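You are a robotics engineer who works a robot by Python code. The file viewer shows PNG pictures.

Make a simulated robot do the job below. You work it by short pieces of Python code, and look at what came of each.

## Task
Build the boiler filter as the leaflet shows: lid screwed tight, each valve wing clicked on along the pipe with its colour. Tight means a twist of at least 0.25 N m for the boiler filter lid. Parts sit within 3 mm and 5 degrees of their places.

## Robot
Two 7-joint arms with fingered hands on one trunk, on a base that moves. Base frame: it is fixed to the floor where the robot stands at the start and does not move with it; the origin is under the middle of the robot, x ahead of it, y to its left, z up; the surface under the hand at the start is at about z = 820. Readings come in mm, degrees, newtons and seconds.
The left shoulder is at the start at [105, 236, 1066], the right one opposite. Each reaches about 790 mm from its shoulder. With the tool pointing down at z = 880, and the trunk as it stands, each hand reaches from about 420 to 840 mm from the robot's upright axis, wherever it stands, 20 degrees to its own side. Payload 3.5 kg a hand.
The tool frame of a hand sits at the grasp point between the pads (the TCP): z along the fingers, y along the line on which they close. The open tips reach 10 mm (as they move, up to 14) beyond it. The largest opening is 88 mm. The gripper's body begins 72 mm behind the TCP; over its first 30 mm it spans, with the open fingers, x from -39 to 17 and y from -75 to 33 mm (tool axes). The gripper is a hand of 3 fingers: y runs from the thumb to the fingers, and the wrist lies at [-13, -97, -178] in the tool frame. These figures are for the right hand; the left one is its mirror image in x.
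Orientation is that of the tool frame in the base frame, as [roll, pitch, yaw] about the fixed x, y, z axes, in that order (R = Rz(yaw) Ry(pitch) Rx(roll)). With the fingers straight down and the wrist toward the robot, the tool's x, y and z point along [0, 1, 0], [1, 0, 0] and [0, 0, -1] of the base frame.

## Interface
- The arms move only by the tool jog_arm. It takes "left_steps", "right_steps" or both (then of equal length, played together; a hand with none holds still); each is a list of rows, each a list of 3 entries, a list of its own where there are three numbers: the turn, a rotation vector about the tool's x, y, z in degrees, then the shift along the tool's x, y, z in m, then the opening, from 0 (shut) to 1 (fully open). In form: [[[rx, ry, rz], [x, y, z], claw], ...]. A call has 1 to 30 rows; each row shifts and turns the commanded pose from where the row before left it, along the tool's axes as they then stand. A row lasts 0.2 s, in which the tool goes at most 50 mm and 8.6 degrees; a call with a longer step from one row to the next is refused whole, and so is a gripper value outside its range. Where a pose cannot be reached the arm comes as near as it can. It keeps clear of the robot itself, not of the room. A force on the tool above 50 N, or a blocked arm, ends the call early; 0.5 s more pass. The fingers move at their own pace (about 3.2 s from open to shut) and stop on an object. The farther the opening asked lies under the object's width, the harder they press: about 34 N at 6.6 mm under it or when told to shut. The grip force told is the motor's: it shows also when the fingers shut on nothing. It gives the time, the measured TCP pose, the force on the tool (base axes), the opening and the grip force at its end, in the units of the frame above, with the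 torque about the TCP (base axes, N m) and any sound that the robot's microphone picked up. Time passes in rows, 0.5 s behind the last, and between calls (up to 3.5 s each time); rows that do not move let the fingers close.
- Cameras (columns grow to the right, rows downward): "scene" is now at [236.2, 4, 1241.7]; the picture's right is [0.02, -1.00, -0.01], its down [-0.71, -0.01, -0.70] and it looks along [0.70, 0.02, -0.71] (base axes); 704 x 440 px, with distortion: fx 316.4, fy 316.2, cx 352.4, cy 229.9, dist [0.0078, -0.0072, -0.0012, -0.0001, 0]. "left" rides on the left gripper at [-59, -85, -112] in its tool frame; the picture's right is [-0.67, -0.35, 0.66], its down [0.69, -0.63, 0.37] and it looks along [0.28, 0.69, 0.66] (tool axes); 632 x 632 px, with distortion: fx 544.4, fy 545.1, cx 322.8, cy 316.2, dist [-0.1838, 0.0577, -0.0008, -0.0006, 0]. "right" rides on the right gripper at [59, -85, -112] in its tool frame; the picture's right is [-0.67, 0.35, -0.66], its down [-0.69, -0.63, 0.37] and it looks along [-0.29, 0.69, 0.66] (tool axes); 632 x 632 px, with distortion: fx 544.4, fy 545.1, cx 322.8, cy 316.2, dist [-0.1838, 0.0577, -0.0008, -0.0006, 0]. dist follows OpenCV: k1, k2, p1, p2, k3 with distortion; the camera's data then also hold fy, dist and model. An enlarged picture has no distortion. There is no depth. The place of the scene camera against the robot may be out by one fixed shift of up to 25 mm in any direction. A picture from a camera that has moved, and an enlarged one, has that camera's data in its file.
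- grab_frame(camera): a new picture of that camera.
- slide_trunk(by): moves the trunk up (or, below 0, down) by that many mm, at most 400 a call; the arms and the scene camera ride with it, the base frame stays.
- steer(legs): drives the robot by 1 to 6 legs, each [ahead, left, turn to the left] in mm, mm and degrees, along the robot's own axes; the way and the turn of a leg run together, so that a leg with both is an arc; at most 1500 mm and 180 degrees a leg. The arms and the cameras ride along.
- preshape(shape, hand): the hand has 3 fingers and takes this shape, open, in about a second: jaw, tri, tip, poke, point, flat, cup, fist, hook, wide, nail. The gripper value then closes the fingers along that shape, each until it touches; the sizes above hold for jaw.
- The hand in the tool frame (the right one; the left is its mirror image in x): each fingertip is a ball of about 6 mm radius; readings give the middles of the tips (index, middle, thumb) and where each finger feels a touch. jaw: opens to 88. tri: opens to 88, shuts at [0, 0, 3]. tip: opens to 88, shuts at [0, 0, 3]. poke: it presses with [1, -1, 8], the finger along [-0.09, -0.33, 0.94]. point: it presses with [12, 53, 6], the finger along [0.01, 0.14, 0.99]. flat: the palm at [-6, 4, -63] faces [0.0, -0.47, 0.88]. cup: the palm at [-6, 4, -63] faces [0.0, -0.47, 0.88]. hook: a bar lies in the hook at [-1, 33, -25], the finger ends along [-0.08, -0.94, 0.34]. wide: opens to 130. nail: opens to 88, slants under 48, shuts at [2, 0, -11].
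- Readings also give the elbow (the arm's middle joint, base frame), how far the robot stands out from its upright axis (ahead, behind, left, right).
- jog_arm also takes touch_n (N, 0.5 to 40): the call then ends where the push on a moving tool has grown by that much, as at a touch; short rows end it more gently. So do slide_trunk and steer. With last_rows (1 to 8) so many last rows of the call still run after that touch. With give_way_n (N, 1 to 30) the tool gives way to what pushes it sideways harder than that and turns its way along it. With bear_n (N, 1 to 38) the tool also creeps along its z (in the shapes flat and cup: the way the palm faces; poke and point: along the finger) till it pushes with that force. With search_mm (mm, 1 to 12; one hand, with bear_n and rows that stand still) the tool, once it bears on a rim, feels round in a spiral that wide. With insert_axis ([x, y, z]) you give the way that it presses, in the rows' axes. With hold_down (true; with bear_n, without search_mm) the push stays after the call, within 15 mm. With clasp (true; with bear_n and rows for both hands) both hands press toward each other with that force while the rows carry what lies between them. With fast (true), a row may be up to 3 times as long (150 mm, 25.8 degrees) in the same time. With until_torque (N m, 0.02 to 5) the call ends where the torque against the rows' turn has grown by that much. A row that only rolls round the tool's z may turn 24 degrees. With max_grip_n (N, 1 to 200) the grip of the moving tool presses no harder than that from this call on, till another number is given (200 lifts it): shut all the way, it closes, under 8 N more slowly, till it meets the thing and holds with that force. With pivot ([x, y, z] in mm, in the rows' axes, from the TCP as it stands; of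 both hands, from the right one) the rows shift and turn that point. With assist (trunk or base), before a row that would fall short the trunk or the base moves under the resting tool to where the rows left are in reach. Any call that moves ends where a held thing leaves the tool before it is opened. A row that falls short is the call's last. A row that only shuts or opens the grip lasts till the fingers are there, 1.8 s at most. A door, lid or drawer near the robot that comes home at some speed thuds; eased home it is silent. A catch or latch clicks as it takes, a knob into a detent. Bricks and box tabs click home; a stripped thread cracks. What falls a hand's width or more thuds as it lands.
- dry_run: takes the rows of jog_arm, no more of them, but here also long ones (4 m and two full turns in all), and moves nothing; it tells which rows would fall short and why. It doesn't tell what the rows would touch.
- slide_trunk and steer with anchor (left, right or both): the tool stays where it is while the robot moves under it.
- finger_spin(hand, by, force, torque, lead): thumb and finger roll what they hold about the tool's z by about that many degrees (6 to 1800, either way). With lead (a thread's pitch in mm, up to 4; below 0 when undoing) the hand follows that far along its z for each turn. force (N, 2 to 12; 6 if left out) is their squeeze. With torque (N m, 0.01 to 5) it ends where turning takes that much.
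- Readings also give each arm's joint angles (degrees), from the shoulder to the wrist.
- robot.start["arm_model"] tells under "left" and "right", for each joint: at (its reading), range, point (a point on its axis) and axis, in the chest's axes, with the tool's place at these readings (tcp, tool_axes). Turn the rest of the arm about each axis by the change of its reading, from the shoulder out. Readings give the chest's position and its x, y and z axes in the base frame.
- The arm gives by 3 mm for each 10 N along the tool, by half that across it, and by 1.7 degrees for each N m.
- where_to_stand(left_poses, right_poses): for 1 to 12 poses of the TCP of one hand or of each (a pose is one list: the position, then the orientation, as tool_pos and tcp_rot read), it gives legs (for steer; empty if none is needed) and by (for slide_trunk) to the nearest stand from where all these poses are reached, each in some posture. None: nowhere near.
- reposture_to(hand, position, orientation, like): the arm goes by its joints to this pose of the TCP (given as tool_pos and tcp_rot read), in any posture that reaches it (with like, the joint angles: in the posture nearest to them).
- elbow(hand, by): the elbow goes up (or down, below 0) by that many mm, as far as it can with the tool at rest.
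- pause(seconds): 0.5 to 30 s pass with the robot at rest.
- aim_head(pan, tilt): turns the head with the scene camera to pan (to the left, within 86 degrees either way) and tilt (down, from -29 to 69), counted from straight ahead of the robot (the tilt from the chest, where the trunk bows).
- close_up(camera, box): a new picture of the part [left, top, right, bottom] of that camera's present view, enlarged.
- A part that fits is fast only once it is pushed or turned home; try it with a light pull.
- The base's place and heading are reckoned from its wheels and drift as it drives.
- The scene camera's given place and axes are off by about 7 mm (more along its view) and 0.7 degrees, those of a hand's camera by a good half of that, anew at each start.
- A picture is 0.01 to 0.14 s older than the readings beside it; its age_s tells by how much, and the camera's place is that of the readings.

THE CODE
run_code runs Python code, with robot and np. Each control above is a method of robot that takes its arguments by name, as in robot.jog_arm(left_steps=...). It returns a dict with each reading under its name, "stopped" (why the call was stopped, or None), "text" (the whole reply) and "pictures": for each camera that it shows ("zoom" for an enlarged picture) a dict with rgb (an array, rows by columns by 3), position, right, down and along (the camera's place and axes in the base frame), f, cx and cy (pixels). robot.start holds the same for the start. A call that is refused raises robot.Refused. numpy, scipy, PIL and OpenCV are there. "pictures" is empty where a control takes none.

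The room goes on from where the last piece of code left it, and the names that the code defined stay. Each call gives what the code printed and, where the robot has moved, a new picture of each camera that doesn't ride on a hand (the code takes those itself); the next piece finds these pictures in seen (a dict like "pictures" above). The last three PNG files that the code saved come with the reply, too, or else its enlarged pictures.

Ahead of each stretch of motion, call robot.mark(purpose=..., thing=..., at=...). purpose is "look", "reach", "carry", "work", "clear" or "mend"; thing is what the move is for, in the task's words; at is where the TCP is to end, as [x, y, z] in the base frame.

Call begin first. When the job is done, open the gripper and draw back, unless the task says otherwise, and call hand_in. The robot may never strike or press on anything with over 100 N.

Request:
begin()

```text
The code runs in /workdir/runs/start0.
t: 0.0
left_tool_pos: [470.3, 321.0, 1102.7]
left_tcp_rot: [-180.0, 0.1, 90.2]
left_force: [0.4, -0.9, -0.2]
left_wrist_torque: [0.01, 0.01, -0.02]
left_opening: 87.6
left_grip_force: 0.0
left_shape: jaw
left_fingertips: [[-5.7, 49.3, 1.3], [8.7, 50.4, 2.7], [0.5, -49.6, 0.2]]
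left_joint angles: [77.7, 97.8, -23.4, 117.2, 127.7, -109.6, 80.2]
left_elbow: [193.0, 515.1, 1146.5]
right_tool_pos: [401.9, -51.6, 1071.1]
right_tcp_rot: [-180.0, 0.0, 90.0]
right_force: [-0.1, -0.2, -0.5]
right_wrist_torque: [-0.01, -0.01, 0.01]
right_opening: 87.6
right_grip_force: 0.0
right_shape: jaw
right_fingertips: [[4.8, 48.9, 2.4], [-9.2, 49.6, 3.0], [0.0, -50.3, 1.4]]
right_joint angles: [134.5, 59.5, -74.3, 129.0, -123.5, 111.0, -116.4]
right_elbow: [318.4, -354.4, 1255.8]
trunk travel left (down, up): [-148.0, 307.0]
robot x, y, heading: [1.2, -0.0, 0.0]
stands out: [535.0, 234.0, 582.0, 409.0]
chest position: [47.4, 1.9, 1064.3]
chest axes: [[0.9686, -0.0002, -0.2486], [0.0, 1.0, -0.001], [0.2486, 0.0009, 0.9686]]
head pan, tilt: [1.4, 30.9]
at 0 s; pictures: scene
```

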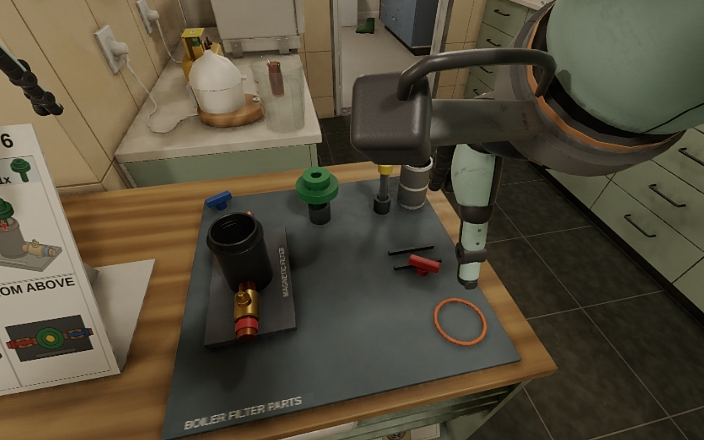

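```python
import json, numpy as np
from PIL import Image
print({k:v for k,v in robot.start.items() if k not in('pictures','text')})
for c in ['left','right']:
    r=robot.grab_frame(camera=c)
    print(r['text'])
    p=r['pictures'][c]
    print({k:v for k,v in p.items() if k!='rgb'})
    Image.fromarray(p['rgb']).save(c+'.png')
r=robot.close_up(camera='scene',box=[170,140,530,380])
p=r['pictures']['zoom'];print({k:v for k,v in p.items() if k!='rgb'},p['rgb'].shape)
Image.fromarray(p['rgb']).save('z.png')
```

```text
{'stopped': None, 't': 0.0, 'left_tool_pos': [470.3, 321.0, 1102.7], 'left_tcp_rot': [-180.0, 0.1, 90.2], 'left_force': [0.4, -0.9, -0.2], 'left_wrist_torque': [0.01, 0.01, -0.02], 'left_opening': 87.6, 'left_grip_force': 0.0, 'left_shape': 'jaw', 'left_fingertips': [[-5.7, 49.3, 1.3], [8.7, 50.4, 2.7], [0.5, -49.6, 0.2]], 'left_joint angles': [77.7, 97.8, -23.4, 117.2, 127.7, -109.6, 80.2], 'left_elbow': [193.0, 515.1, 1146.5], 'right_tool_pos': [401.9, -51.6, 1071.1], 'right_tcp_rot': [-180.0, 0.0, 90.0], 'right_force': [-0.1, -0.2, -0.5], 'right_wrist_torque': [-0.01, -0.01, 0.01], 'right_opening': 87.6, 'right_grip_force': 0.0, 'right_shape': 'jaw', 'right_fingertips': [[4.8, 48.9, 2.4], [-9.2, 49.6, 3.0], [0.0, -50.3, 1.4]], 'right_joint angles': [134.5, 59.5, -74.3, 129.0, -123.5, 111.0, -116.4], 'right_elbow': [318.4, -354.4, 1255.8], 'trunk travel left (down, up)': [-148.0, 307.0], 'robot x, y, heading': [1.2, -0.0, 0.0], 'stands out': [535.0, 234.0, 582.0, 409.0], 'chest position': [47.4, 1.9, 1064.3], 'chest axes': [[0.9686, -0.0002, -0.2486], [0.0, 1.0, -0.001], [0.2486, 0.0009, 0.9686]], 'head pan, tilt': [1.4, 30.9], 'arm_model': {'left': {'at': [77.65, 97.81, -23.45, 117.23, 127.72, -109.56, 80.17], 'range': [[-66.0, 170.0], [-23.0, 147.0], [-147.0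, 147.0], [2.0, 144.0], [-164.0, 164.0], [-164.0, 164.0], [-172.0, 172.0]], 'point': [[36.1, 172.0, 0.7], [55.5, 234.7, 15.8], [69.8, 320.8, 39.2], [119.7, 512.9, 115.9], [171.8, 468.9, 183.4], [257.5, 331.8, 291.4], [300.5, 331.9, 257.2]], 'axis': [[0.0012, -0.9551, -0.2964], [0.2107, -0.2895, 0.9337], [-0.1581, -0.9527, -0.2597], [0.8012, 0.03, -0.5977], [-0.4409, 0.705, -0.5556], [-0.9221, -0.1487, -0.3572], [-0.7832, -0.001, 0.6218]], 'slides': [False, False, False, False, False, False, False], 'tcp': [395.9, 319.3, 143.6], 'tool_axes': [[-0.001, 1.0, 0.0003], [0.9679, 0.0009, 0.2512], [0.2512, 0.0006, -0.9679]]}, 'right': {'at': [134.51, 59.46, -74.27, 128.96, -123.52, 111.02, -116.36], 'range': [[-66.0, 170.0], [-23.0, 147.0], [-147.0, 147.0], [2.0, 144.0], [-164.0, 164.0], [-164.0, 164.0], [-172.0, 172.0]], 'point': [[36.2, -174.0, 0.4], [50.3, -231.4, 32.7], [97.7, -275.7, 95.6], [216.3, -353.8, 254.0], [222.0, -258.8, 266.2], [198.6, -67.2, 243.1], [241.6, -67.1, 208.9]], 'axis': [[-0.0008, -0.9556, 0.2946], [0.7034, -0.2099, -0.6791], [0.5254, -0.4899, 0.6957], [-0.8069, -0.0273, 0.5901], [-0.1203, 0.9856, -0.1189], [-0.0919, 0.3855, -0.9181], [0.7826, 0.0014, -0.6225]], 'slides': [False, False, False, False, False, False, False], 'tcp': [336.9, -54.2, 95.2], 'tool_axes': [[-0.0009, 1.0, 0.0012], [0.9682, 0.0006, 0.2504], [0.2504, 0.0014, -0.9682]]}}}
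taken
{'position': array([ 385.5,  261.7, 1214.3]), 'right': array([-0.3489, -0.6707, -0.6545]), 'down': array([-0.6294,  0.6852, -0.3666]), 'along': array([ 0.6943,  0.2842, -0.6612]), 'f': 544.4, 'cx': 322.8, 'cy': 316.2, 'fy': 545.1, 'dist': array([-0.1838,  0.0577, -0.0008, -0.0006,  0.    ]), 'model': 'radial', 'age_s': 0.027}
taken
{'position': array([ 318. ,    6.7, 1183.6]), 'right': array([ 0.3485, -0.6696,  0.6559]), 'down': array([-0.6299, -0.6855, -0.365 ]), 'along': array([ 0.6941, -0.2859, -0.6607]), 'f': 544.4, 'cx': 322.8, 'cy': 316.2, 'fy': 545.1, 'dist': array([-0.1838,  0.0577, -0.0008, -0.0006,  0.    ]), 'model': 'radial', 'age_s': 0.043}
{'position': array([ 236.2,    4. , 1241.7]), 'right': array([ 0.0236, -0.9997, -0.0051]), 'down': array([-0.7103, -0.0132, -0.7038]), 'along': array([ 0.7035,  0.0202, -0.7104]), 'f': 582.1, 'cx': 356.2, 'cy': 165.1, 'age_s': 0.052} (442, 704, 3)
at 0 s; pictures: left.png, right.png, z.png
```

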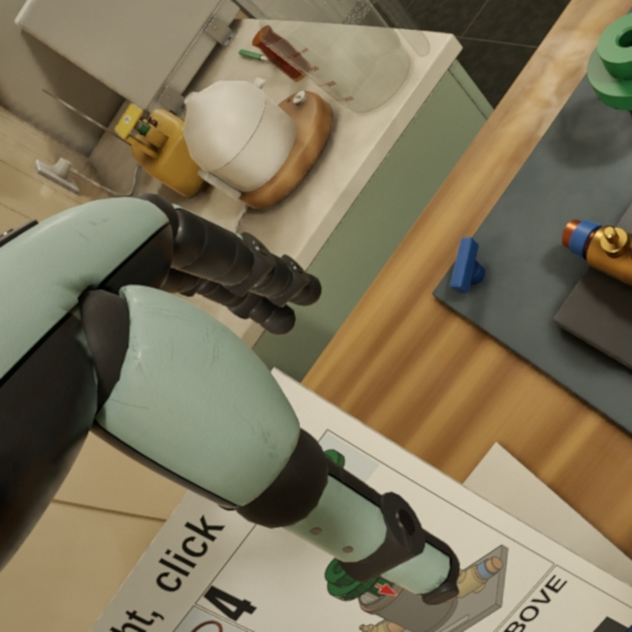

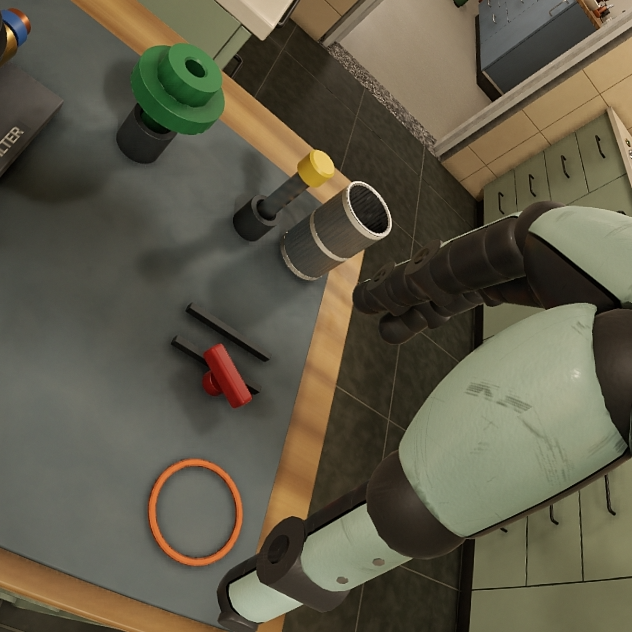

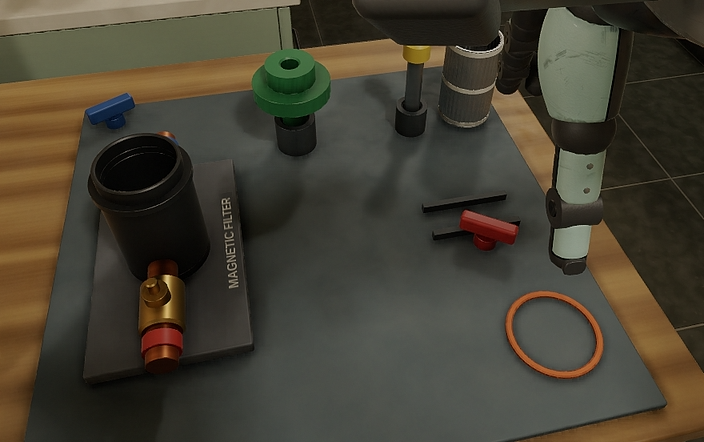

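```python
S0=robot.grab_frame(camera='scene')['pictures']['scene']
L0=robot.grab_frame(camera='left')['pictures']['left']
R0=robot.grab_frame(camera='right')['pictures']['right']
def zoom(cam,box,name=None):
    p=robot.close_up(camera=cam,box=box)['pictures']['zoom']
    if name: Image.fromarray(p['rgb']).save(name)
    return p
Z={}
Z['s0_body']=zoom('scene',[160,195,320,295])
Z['s0_valve']=zoom('scene',[190,270,310,345])
Z['s0_lid']=zoom('scene',[260,160,380,235])
Z['s0_rod']=zoom('scene',[340,150,460,225])
Z['s0_red']=zoom('scene',[360,225,480,300])
Z['s0_ring']=zoom('scene',[400,285,520,360])
Z['s0_blue']=zoom('scene',[170,170,290,245])
robot.mark(purpose='look',thing='leaflet',at=[401.9,-51.6,1071.1])
r=robot.aim_head(pan=45,tilt=25)
print(r['text'])
```

```text
t: 1.5
left_tool_pos: [470.6, 320.9, 1102.9]
left_tcp_rot: [-179.9, 0.1, 90.1]
left_force: [-0.2, -0.3, -0.1]
left_wrist_torque: [-0.02, 0.03, -0.01]
left_opening: 87.6
left_grip_force: 0.0
left_shape: jaw
left_fingertips: [[-5.7, 49.3, 1.3], [8.7, 50.4, 2.7], [0.5, -49.6, 0.2]]
left_joint angles: [77.8, 97.7, -23.5, 117.1, 127.8, -109.7, 80.2]
left_elbow: [193.0, 515.1, 1146.5]
right_tool_pos: [402.1, -51.5, 1070.7]
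right_tcp_rot: [-179.9, 0.1, 90.0]
right_force: [-0.5, -0.5, 0.2]
right_wrist_torque: [-0.03, -0.01, -0.03]
right_opening: 87.7
right_grip_force: 0.1
right_shape: jaw
right_fingertips: [[4.8, 48.9, 2.4], [-9.2, 49.6, 3.0], [0.0, -50.3, 1.4]]
right_joint angles: [134.5, 59.4, -74.3, 128.9, -123.5, 111.0, -116.4]
right_elbow: [317.6, -352.9, 1258.2]
trunk travel left (down, up): [-148.0, 307.0]
robot x, y, heading: [1.2, -0.0, 0.0]
stands out: [535.0, 234.0, 581.0, 408.0]
chest position: [47.4, 2.0, 1064.3]
chest axes: [[0.9686, -0.0002, -0.2486], [0.0, 1.0, -0.001], [0.2486, 0.001, 0.9686]]
head pan, tilt: [45.1, 24.9]
at 2 s; pictures: scene, 012_zoom.png, 013_zoom.png, 014_zoom.png
```

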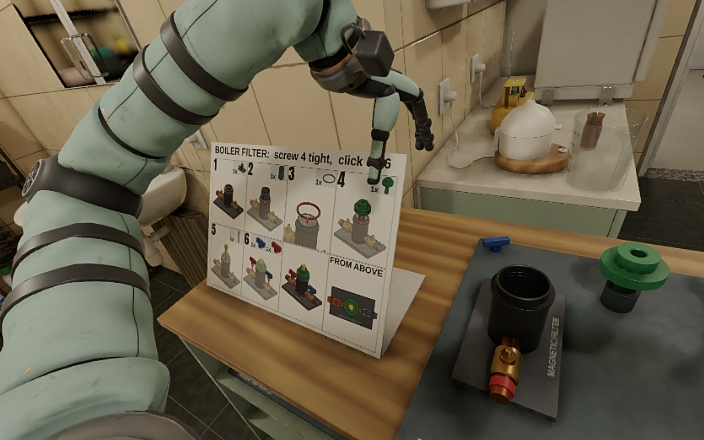

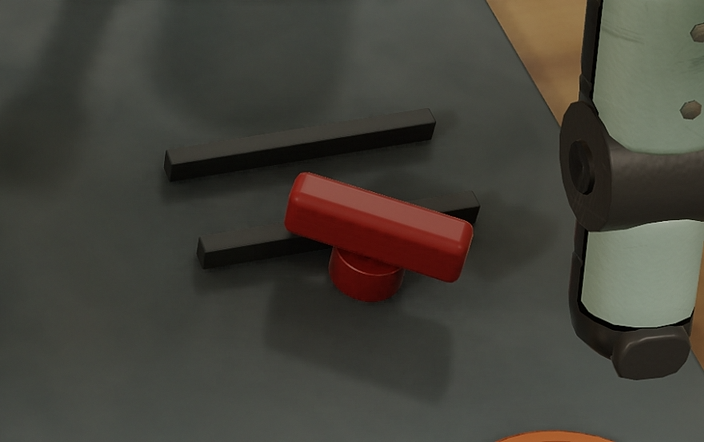

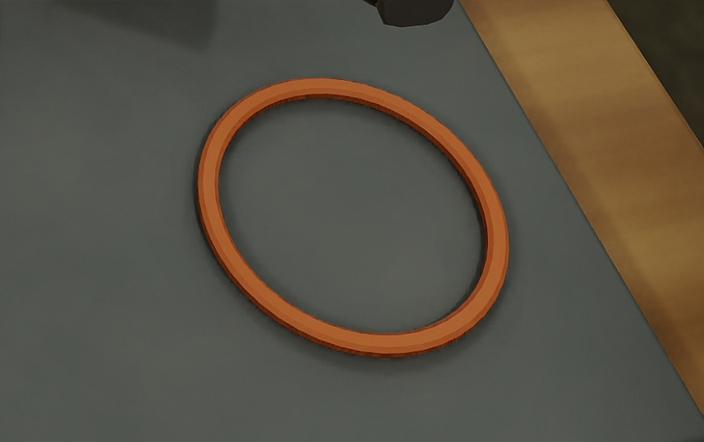

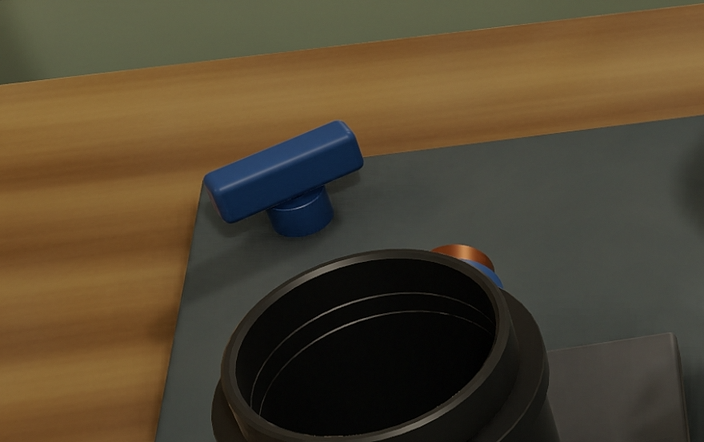

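```python
S1=seen['scene']
a=zoom('scene',[200,135,420,275],'a.png')
b=zoom('scene',[200,150,330,250],'b.png')
c=zoom('scene',[280,160,410,260],'c.png')
```

```text
at 2 s; pictures: a.png, b.png, c.png
```

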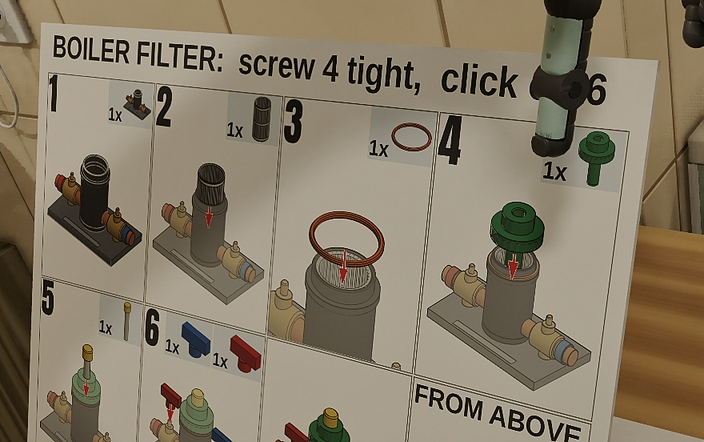

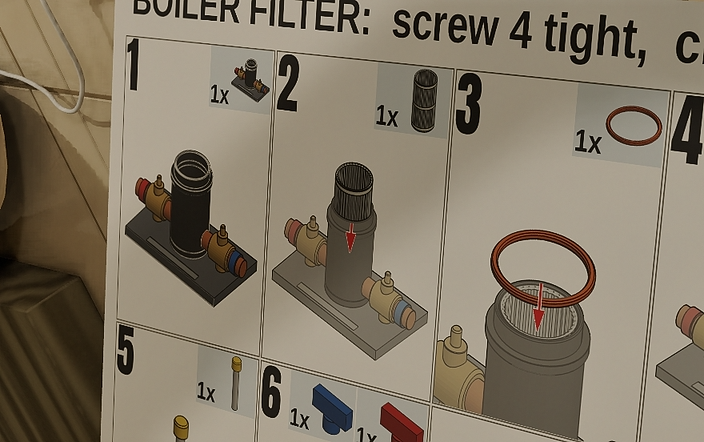

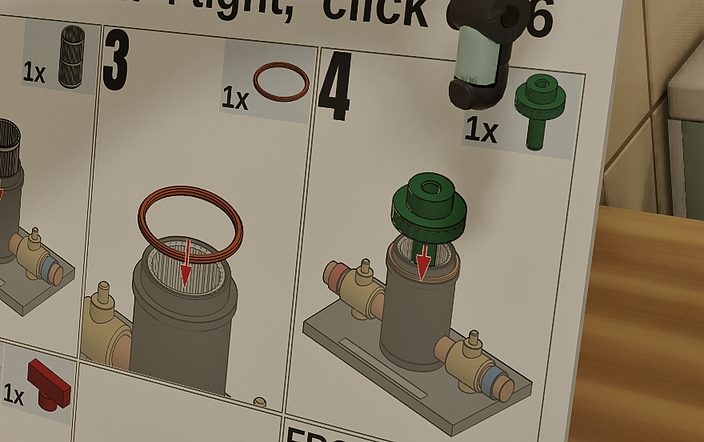

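```python
a=zoom('scene',[200,222,300,310],'a.png')
b=zoom('scene',[265,240,345,325],'b.png')
c=zoom('scene',[310,255,400,350],'c.png')
```

```text
at 2 s; pictures: a.png, b.png, c.png
```

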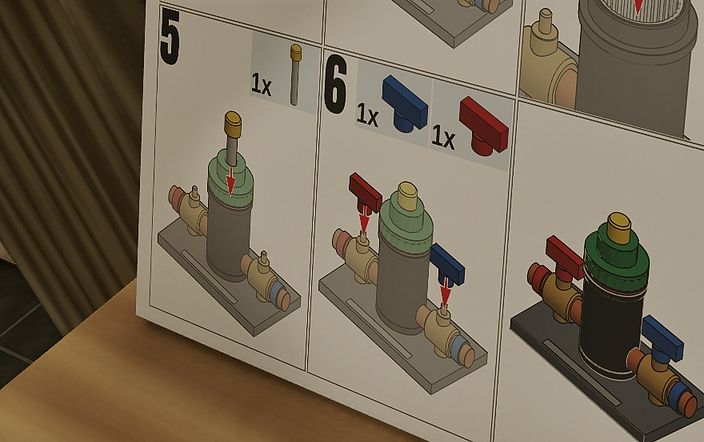

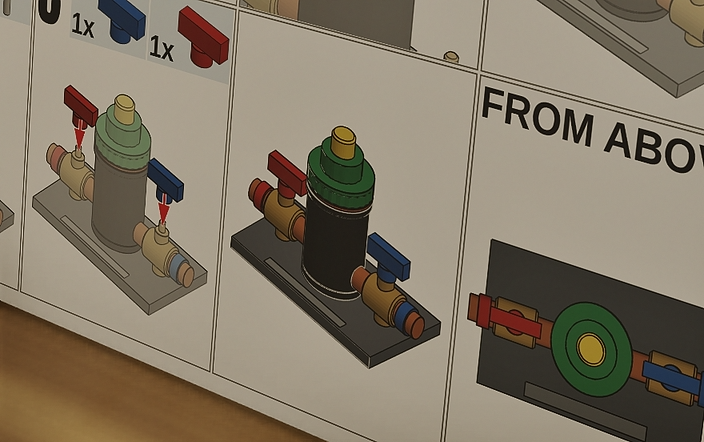

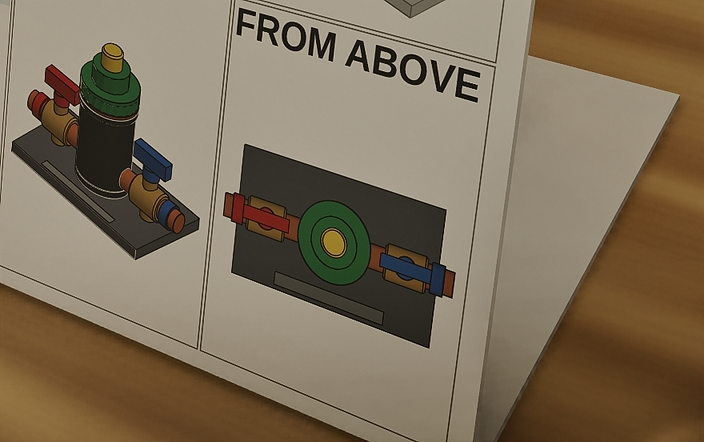

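```python
Z['s1_body']=zoom('scene',[455,250,595,340],'a.png')
Z['s1_valve']=zoom('scene',[445,330,575,415],'b.png')
Z['s1_lid']=zoom('scene',[570,235,700,320],'c.png')
Z['s1_blue']=zoom('scene',[440,210,560,285])
```

```text
at 2 s; pictures: a.png, b.png, c.png
```

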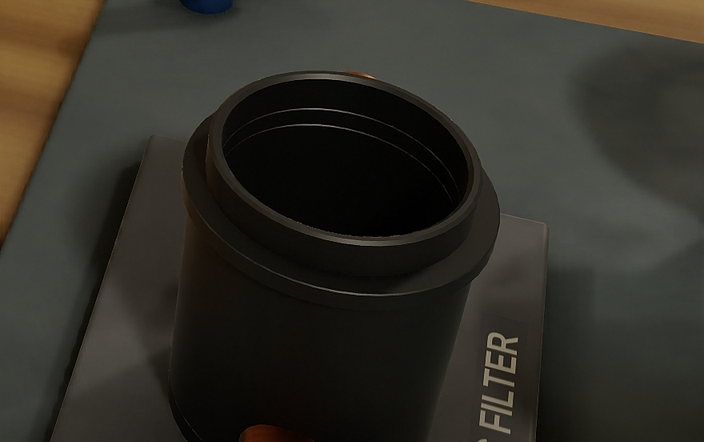

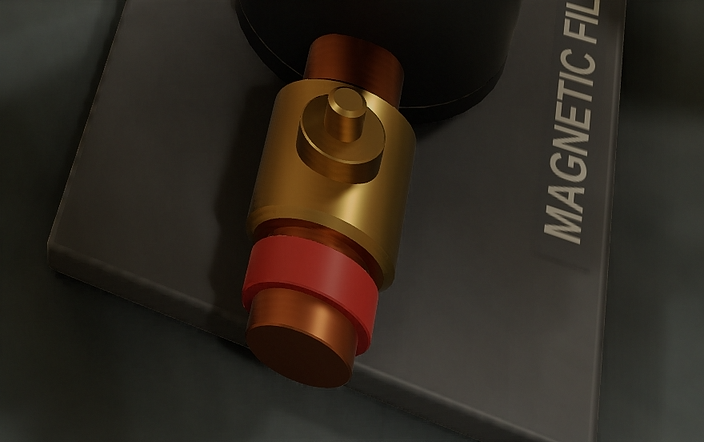

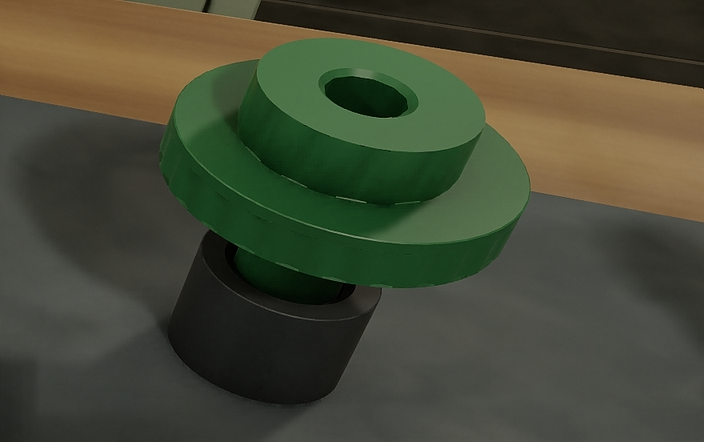

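```python
Z['r0_lid']=zoom('right',[100,25,250,175],'a.png')
Z['r0_rod']=zoom('right',[220,130,400,310],'b.png')
Z['r0_red']=zoom('right',[155,290,285,420],'c.png')
Z['r0_ring']=zoom('right',[130,445,265,580])
```

```text
at 2 s; pictures: a.png, b.png, c.png
```

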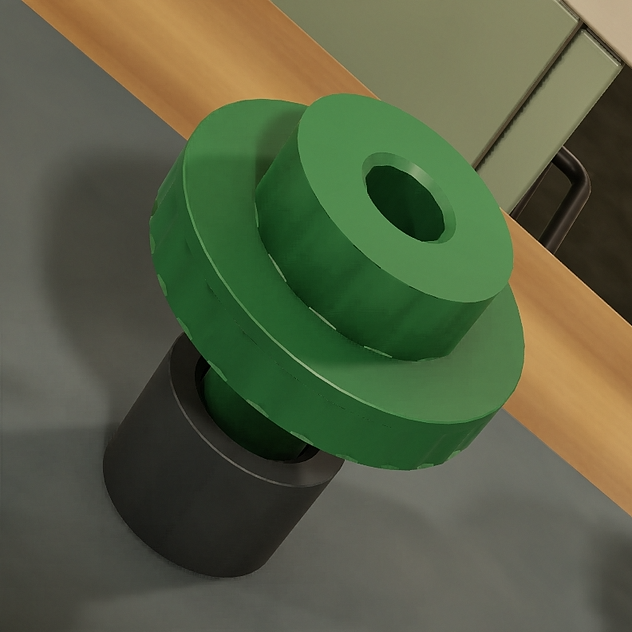

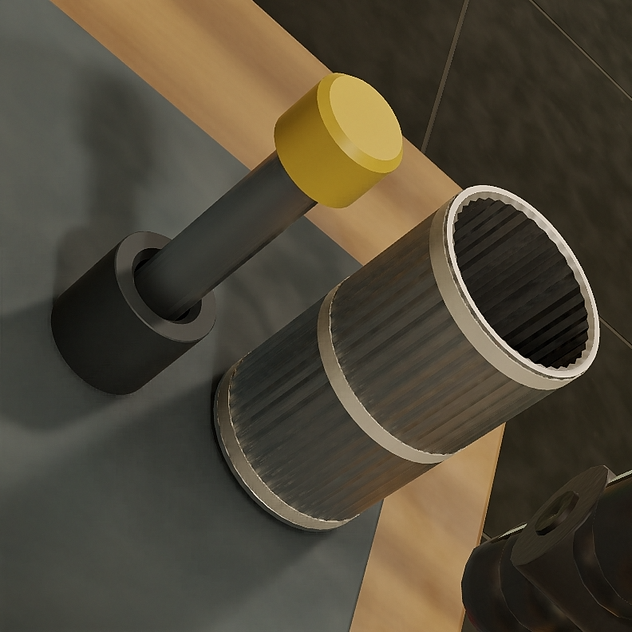

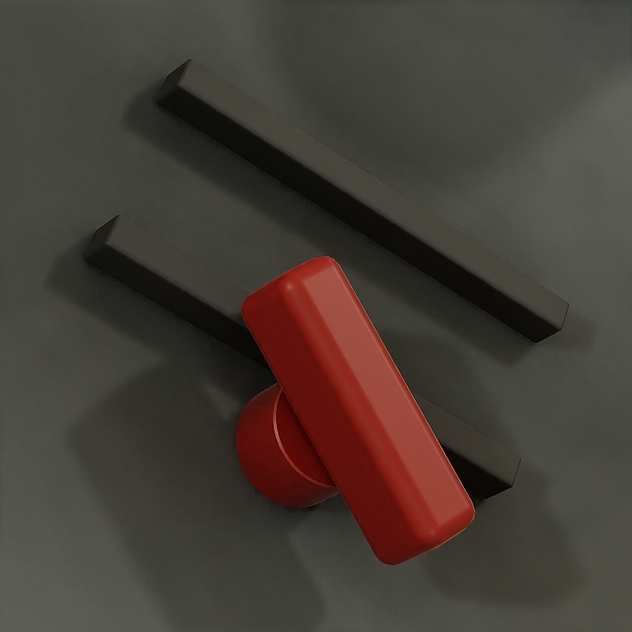

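```python
Z['l0_blue']=zoom('left',[415,210,520,315],'a.png')
Z['l0_valve']=zoom('left',[527,190,632,295],'b.png')
zoom('scene',[320,275,390,335],'c.png')
```

```text
at 2 s; pictures: a.png, b.png, c.png
```

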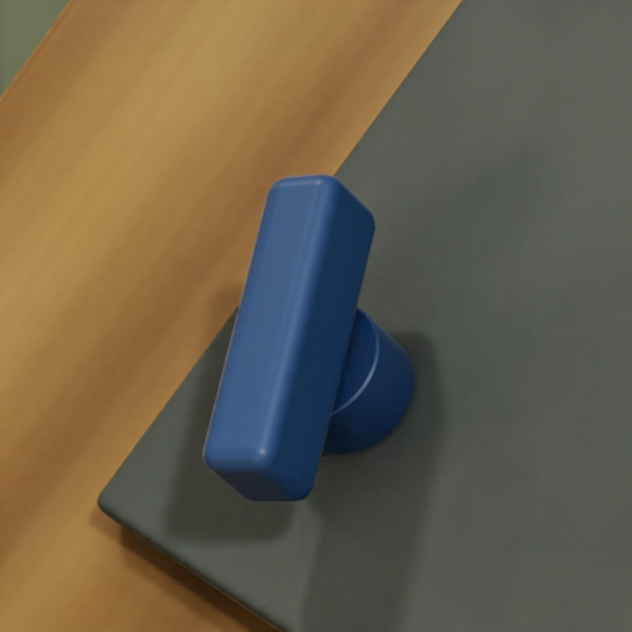

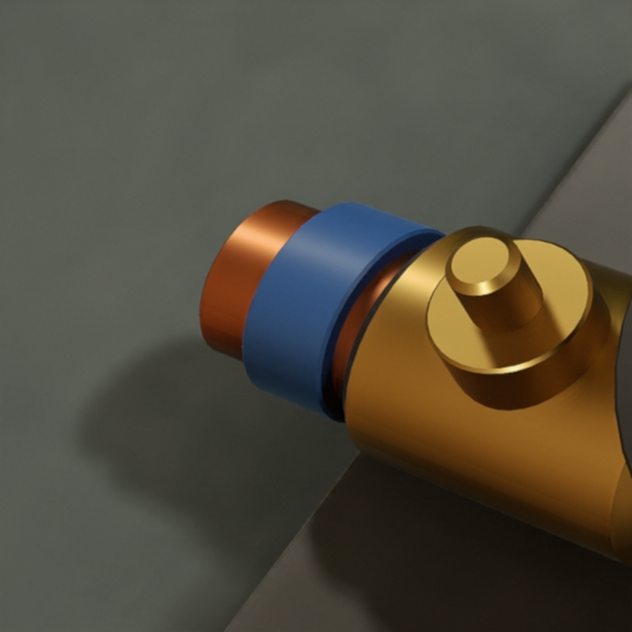

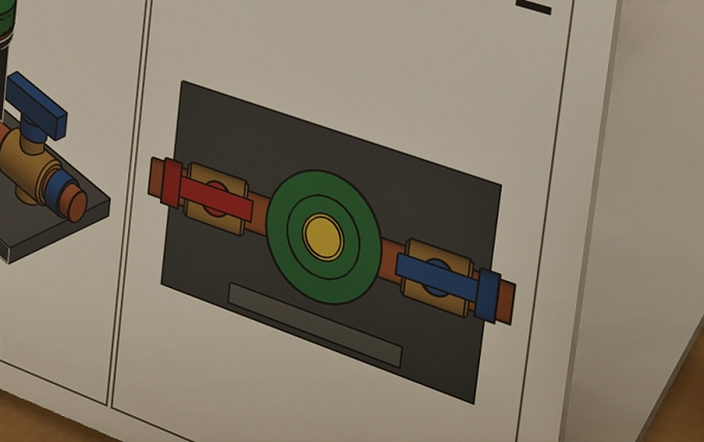

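```python
import cv2
from scipy.spatial.transform import Rotation as Rot
from scipy.optimize import least_squares
np.set_printoptions(precision=2,suppress=True,linewidth=150)
def camR(p):
    M=np.array([p['right'],p['down'],p['along']],float).T
    U,_,Vt=np.linalg.svd(M); return U@Vt
def ray(p,u,v):
    fx=p['f'];fy=p.get('fy',fx)
    if p.get('dist') is not None:
        K=np.array([[fx,0,p['cx']],[0,fy,p['cy']],[0,0,1.]])
        x,y=cv2.undistortPointsIter(np.array([[[u,v]]],float),K,np.array(p['dist'],float),None,None,(3,50,1e-9))[0,0]
    else: x,y=(u-p['cx'])/fx,(v-p['cy'])/fy
    d=camR(p)@np.array([x,y,1.]);return d/np.linalg.norm(d)
def hit(p,u,v,z):
    d=ray(p,u,v);o=np.array(p['position'],float);return o+d*(z-o[2])/d[2]
def proj(p,X):
    X=np.atleast_2d(X);c=(X-np.array(p['position']))@camR(p)
    x=c[:,0]/c[:,2];y=c[:,1]/c[:,2]
    if p.get('dist') is not None:
        k1,k2,p1,p2,k3=p['dist'];r2=x*x+y*y;k=1+k1*r2+k2*r2**2+k3*r2**3
        x,y=x*k+2*p1*x*y+p2*(r2+2*x*x),y*k+p1*(r2+2*y*y)+2*p2*x*y
    return np.c_[p['f']*x+p['cx'],p.get('fy',p['f'])*y+p['cy']]
def tri(obs):
    A=np.zeros((3,3));b=np.zeros(3)
    for p,u,v in obs:
        d=ray(p,u,v);M=np.eye(3)-np.outer(d,d);A+=M;b+=M@np.array(p['position'])
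    X=np.linalg.solve(A,b)
    return X,[round(float(np.linalg.norm(np.cross(X-p['position'],ray(p,u,v)))),2) for p,u,v in obs]
def save(p,name,gamma=1.0):
    im=p['rgb'] if isinstance(p,dict) else p
    Image.fromarray((255*(im/255.)**gamma).astype(np.uint8)).save(name)
for k,p in Z.items(): print(k,{a:b for a,b in p.items() if a!='rgb'})
save(Z['s0_body'],'a.png',.6);save(Z['s0_lid'],'b.png',.7);save(Z['s0_rod'],'c.png',.7)
```

```text
s0_body {'position': array([ 236.2,    4. , 1241.7]), 'right': array([ 0.02, -1.  , -0.01]), 'down': array([-0.71, -0.01, -0.7 ]), 'along': array([ 0.7 ,  0.02, -0.71]), 'f': 1395.0, 'cx': 846.9, 'cy': 153.9, 'age_s': 0.052}
s0_valve {'position': array([ 236.2,    4. , 1241.7]), 'right': array([ 0.02, -1.  , -0.01]), 'down': array([-0.71, -0.01, -0.7 ]), 'along': array([ 0.7 ,  0.02, -0.71]), 'f': 1858.6, 'cx': 952.8, 'cy': -235.7, 'age_s': 0.052}
s0_lid {'position': array([ 236.2,    4. , 1241.7]), 'right': array([ 0.02, -1.  , -0.01]), 'down': array([-0.71, -0.01, -0.7 ]), 'along': array([ 0.7 ,  0.02, -0.71]), 'f': 1857.3, 'cx': 541.7, 'cy': 410.8, 'age_s': 0.052}
s0_rod {'position': array([ 236.2,    4. , 1241.7]), 'right': array([ 0.02, -1.  , -0.01]), 'down': array([-0.71, -0.01, -0.7 ]), 'along': array([ 0.7 ,  0.02, -0.71]), 'f': 1857.3, 'cx': 72.5, 'cy': 469.3, 'age_s': 0.052}
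s0_red {'position': array([ 236.2,    4. , 1241.7]), 'right': array([ 0.02, -1.  , -0.01]), 'down': array([-0.71, -0.01, -0.7 ]), 'along': array([ 0.7 ,  0.02, -0.71]), 'f': 1857.3, 'cx': -44.6, 'cy': 29.1, 'age_s': 0.052}
s0_ring {'position': array([ 236.2,    4. , 1241.7]), 'right': array([ 0.02, -1.  , -0.01]), 'down': array([-0.71, -0.01, -0.7 ]), 'along': array([ 0.7 ,  0.02, -0.71]), 'f': 1858.6, 'cx': -279.6, 'cy': -323.8, 'age_s': 0.052}
s0_blue {'position': array([ 236.2,    4. , 1241.7]), 'right': array([ 0.02, -1.  , -0.01]), 'down': array([-0.71, -0.01, -0.7 ]), 'along': array([ 0.7 ,  0.02, -0.71]), 'f': 1859.8, 'cx': 1070.2, 'cy': 351.9, 'age_s': 0.052}
s1_body {'position': array([ 208.1,   87.8, 1261.7]), 'right': array([ 0.69, -0.71, -0.18]), 'down': array([-0.51, -0.3 , -0.8 ]), 'along': array([ 0.52,  0.64, -0.57]), 'f': 1549.0, 'cx': -492.6, 'cy': -98.7, 'age_s': 0.026}
s1_valve {'position': array([ 208.1,   87.8, 1261.7]), 'right': array([ 0.69, -0.71, -0.18]), 'down': array([-0.51, -0.3 , -0.8 ]), 'along': array([ 0.52,  0.64, -0.57]), 'f': 1637.7, 'cx': -463.9, 'cy': -518.9, 'age_s': 0.026}
s1_lid {'position': array([ 208.1,   87.8, 1261.7]), 'right': array([ 0.69, -0.71, -0.18]), 'down': array([-0.51, -0.3 , -0.8 ]), 'along': array([ 0.52,  0.64, -0.57]), 'f': 1631.3, 'cx': -1106.8, 'cy': -27.5, 'age_s': 0.026}
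s1_blue {'position': array([ 208.1,   87.8, 1261.7]), 'right': array([ 0.69, -0.71, -0.18]), 'down': array([-0.51, -0.3 , -0.8 ]), 'along': array([ 0.52,  0.64, -0.57]), 'f': 1859.8, 'cx': -515.0, 'cy': 116.7, 'age_s': 0.026}
r0_lid {'position': array([ 318.3,    6.8, 1183.3]), 'right': array([ 0.35, -0.67,  0.66]), 'down': array([-0.63, -0.69, -0.36]), 'along': array([ 0.69, -0.29, -0.66]), 'f': 1991.2, 'cx': 893.8, 'cy': 1155.6, 'age_s': 0.049}
r0_rod {'position': array([ 318.3,    6.8, 1183.3]), 'right': array([ 0.35, -0.67,  0.66]), 'down': array([-0.63, -0.69, -0.36]), 'along': array([ 0.69, -0.29, -0.66]), 'f': 1860.3, 'cx': 360.9, 'cy': 653.1, 'age_s': 0.049}
r0_red {'position': array([ 318.3,    6.8, 1183.3]), 'right': array([ 0.35, -0.67,  0.66]), 'down': array([-0.63, -0.69, -0.36]), 'along': array([ 0.69, -0.29, -0.66]), 'f': 2565.9, 'cx': 810.3, 'cy': 128.1, 'age_s': 0.049}
r0_ring {'position': array([ 318.3,    6.8, 1183.3]), 'right': array([ 0.35, -0.67,  0.66]), 'down': array([-0.63, -0.69, -0.36]), 'along': array([ 0.69, -0.29, -0.66]), 'f': 2262.2, 'cx': 866.3, 'cy': -541.5, 'age_s': 0.049}
l0_blue {'position': array([ 385.9,  261.8, 1214.7]), 'right': array([-0.35, -0.67, -0.65]), 'down': array([-0.63,  0.68, -0.37]), 'along': array([ 0.69,  0.28, -0.66]), 'f': 3100.1, 'cx': -528.0, 'cy': 630.9, 'age_s': 0.034}
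l0_valve {'position': array([ 385.9,  261.8, 1214.7]), 'right': array([-0.35, -0.67, -0.65]), 'down': array([-0.63,  0.68, -0.37]), 'along': array([ 0.69,  0.28, -0.66]), 'f': 2808.9, 'cx': -1083.1, 'cy': 720.7, 'age_s': 0.034}
at 2 s; pictures: a.png, b.png, c.png
```

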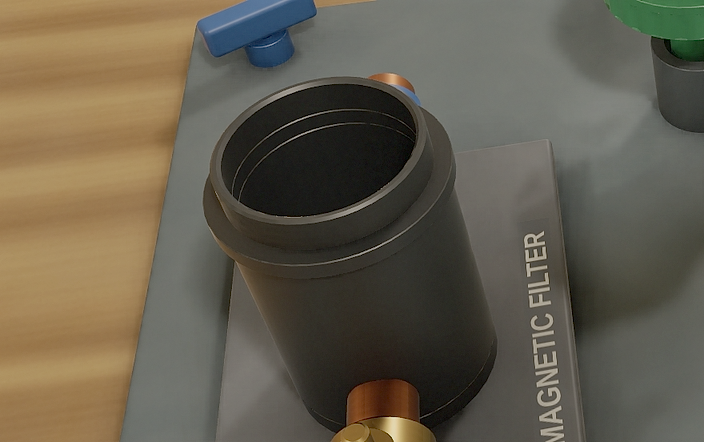

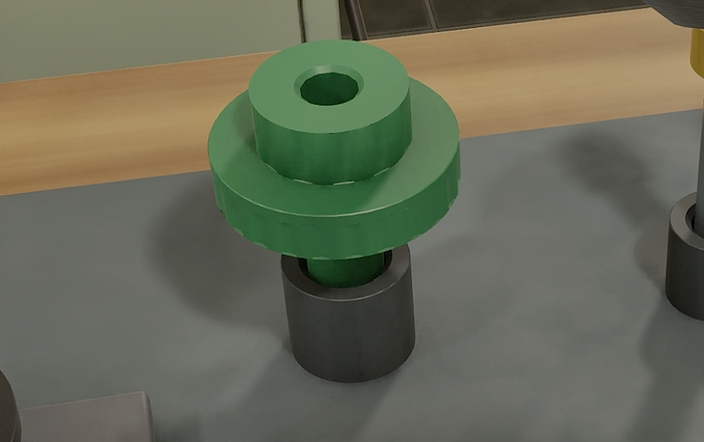

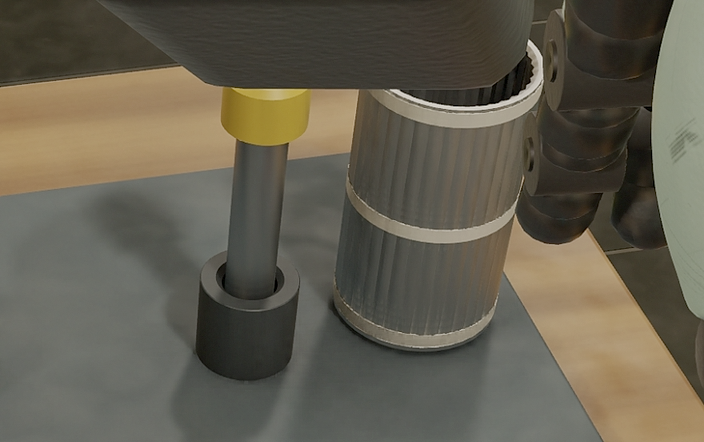

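```python
print('lid top',tri([(Z['s0_lid'],329,85),(Z['s1_lid'],368,93),(Z['r0_lid'],408,197)]))
print('lid top s only',tri([(Z['s0_lid'],329,85),(Z['s1_lid'],368,93)]))
print('bar far left front-bottom',tri([(Z['s0_red'],171,181),(Z['r0_red'],157,102)]))
print('bar near left front-bottom',tri([(Z['s0_red'],204,268),(Z['r0_red'],85,260)]))
print('blue wing top',tri([(Z['s0_blue'],279,156),(Z['l0_blue'],270,317)]))
print('mat corner',tri([(Z['s0_blue'],203,178),(Z['l0_blue'],99,499)]))
for z in (820,823,826):
    print(z,'ring',hit(Z['s0_ring'],353,214,z),hit(R0,196,512,z))
save(Z['r0_ring'],'a.png');save(Z['s0_valve'],'b.png',.7);save(Z['s1_blue'],'c.png',.7)
```

```text
lid top (array([653.2 ,  78.74, 944.76]), [5.45, 2.05, 4.17])
lid top s only (array([689.88,  79.45, 918.02]), [1.14, 1.14])
bar far left front-bottom (array([568.  , -41.75, 847.28]), [3.97, 3.97])
bar near left front-bottom (array([534.33, -48.04, 852.09]), [3.98, 3.98])
blue wing top (array([698.39, 278.2 , 852.6 ]), [6.56, 6.56])
mat corner (array([716.76, 318.56, 827.43]), [6.56, 6.56])
820 ring [ 469.21 -145.14  820.  ] [ 461.09 -137.88  820.  ]
823 ring [ 467.55 -144.07  823.  ] [ 459.91 -136.69  823.  ]
826 ring [ 465.9  -143.01  826.  ] [ 458.73 -135.5   826.  ]
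at 2 s; pictures: a.png, b.png, c.png
```

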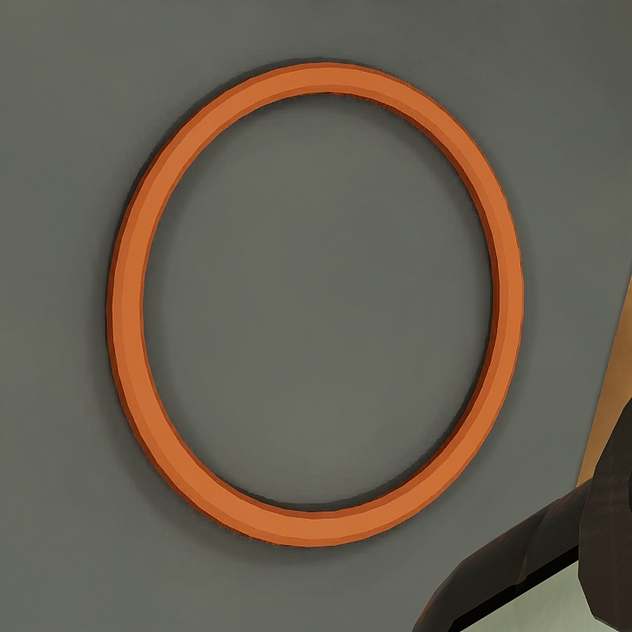

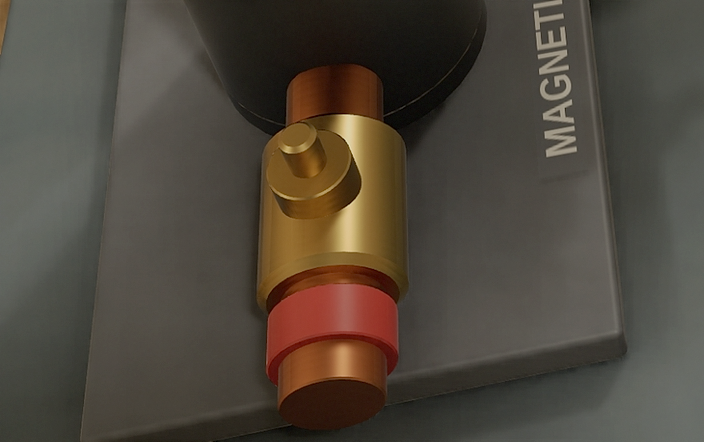

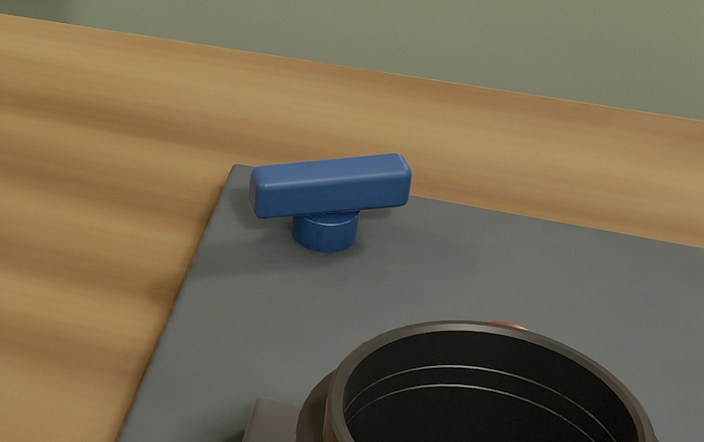

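```python
Z['s1_ltips']=zoom('scene',[355,115,465,190])
Z['s1_plate']=zoom('scene',[440,350,570,430])
robot.mark(purpose='look',thing='boiler filter parts',at=[401.9,-51.6,1071.1])
r=robot.aim_head(pan=15,tilt=31)
last=r
S2=robot.grab_frame(camera='scene')['pictures']['scene']
print({a:b for a,b in S2.items() if a!='rgb'})
save(Z['s1_ltips'],'a.png',.7)
```

```text
{'position': array([ 232.1,   32. , 1242.4]), 'right': array([ 0.25, -0.97, -0.06]), 'down': array([-0.7 , -0.13, -0.71]), 'along': array([ 0.67,  0.22, -0.71]), 'f': 316.4, 'cx': 352.4, 'cy': 229.9, 'fy': 316.2, 'dist': array([ 0.01, -0.01, -0.  , -0.  ,  0.  ]), 'model': 'radial', 'age_s': 0.04}
at 3 s; pictures: scene, a.png
```

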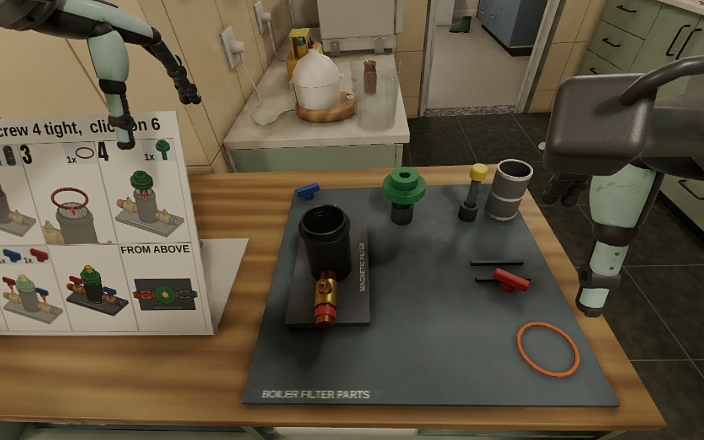

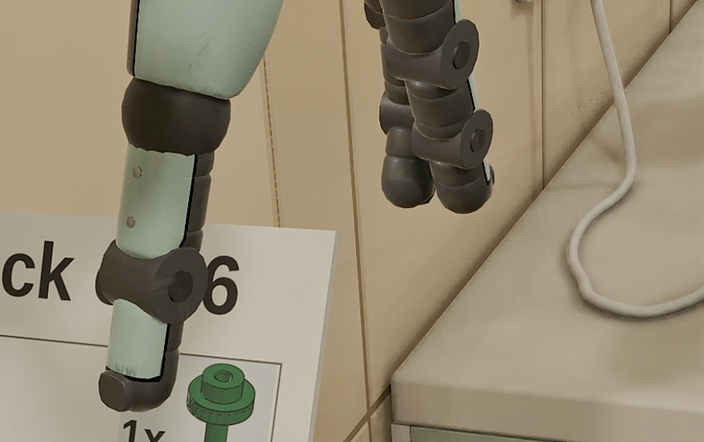

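```python
def zc(cam,u,v,w,name=None,g=.7):
    h=w*440/704 if cam=='scene' else w
    W,H=(704,440) if cam=='scene' else (632,632)
    u=min(max(u,w/2),W-w/2);v=min(max(v,h/2),H-h/2)
    p=zoom(cam,[float(u-w/2),float(v-h/2),float(u+w/2),float(v+h/2)])
    if name: save(p,name,g)
    return p
Z['s2_body']=zc('scene',325,228,110)
Z['s2_valve']=zc('scene',327,300,110)
Z['s2_lid']=zc('scene',404,195,110)
Z['s2_rod']=zc('scene',495,192,115)
Z['s2_red']=zc('scene',503,275,110)
Z['s2_ring']=zc('scene',548,350,110)
Z['s2_blue']=zc('scene',310,195,110)
Z['s2_ltips']=zc('scene',155,118,130)
Z['s2_rthumb']=zc('scene',595,290,110)
Z['s2_rtips']=zc('scene',570,190,110)
Z['s2_cNL']=zc('scene',270,395,110)
Z['s2_cNR']=zc('scene',610,395,110)
Z['r0_tips']=zc('right',395,305,140)
Z['r0_thumb']=zc('right',260,570,140)
Z['l0_tips']=zc('left',280,295,140)
Z['l0_thumb']=zc('left',420,560,140)
def pose(r,h):
    return np.array(r[h+'_tool_pos'],float),Rot.from_euler('xyz',r[h+'_tcp_rot'],degrees=True).as_matrix()
def tips(r,h):
    p,R=pose(r,h);return p+np.array(r[h+'_fingertips'])@R.T
def gam(p,g=.7): return np.ascontiguousarray((255*(p['rgb']/255.)**g).astype(np.uint8))
def drawtips(p,T,im=None):
    im=gam(p) if im is None else im
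    for X in T:
        u=proj(p,X)[0];rad=6*p['f']/((X-p['position'])@p['along'])
        cv2.circle(im,(int(u[0]*16),int(u[1]*16)),int(rad*16),(255,0,0),1,cv2.LINE_AA,4)
    return im
st0=last
save(np.vstack([np.hstack([drawtips(Z['s2_ltips'],tips(last,'left'))[:438],drawtips(Z['s1_ltips'],tips(last,'left'))[:438]]),np.hstack([drawtips(Z['s2_rthumb'],tips(last,'right'))[:438],drawtips(Z['s2_rtips'],tips(last,'right'))[:438]])]),'a.png')
save(np.hstack([drawtips(Z['r0_tips'],tips(last,'right')),drawtips(Z['r0_thumb'],tips(last,'right'))]),'b.png')
save(np.hstack([drawtips(Z['l0_tips'],tips(last,'left')),drawtips(Z['l0_thumb'],tips(last,'left'))]),'c.png')
```

```text
at 3 s; pictures: a.png, b.png, c.png
```

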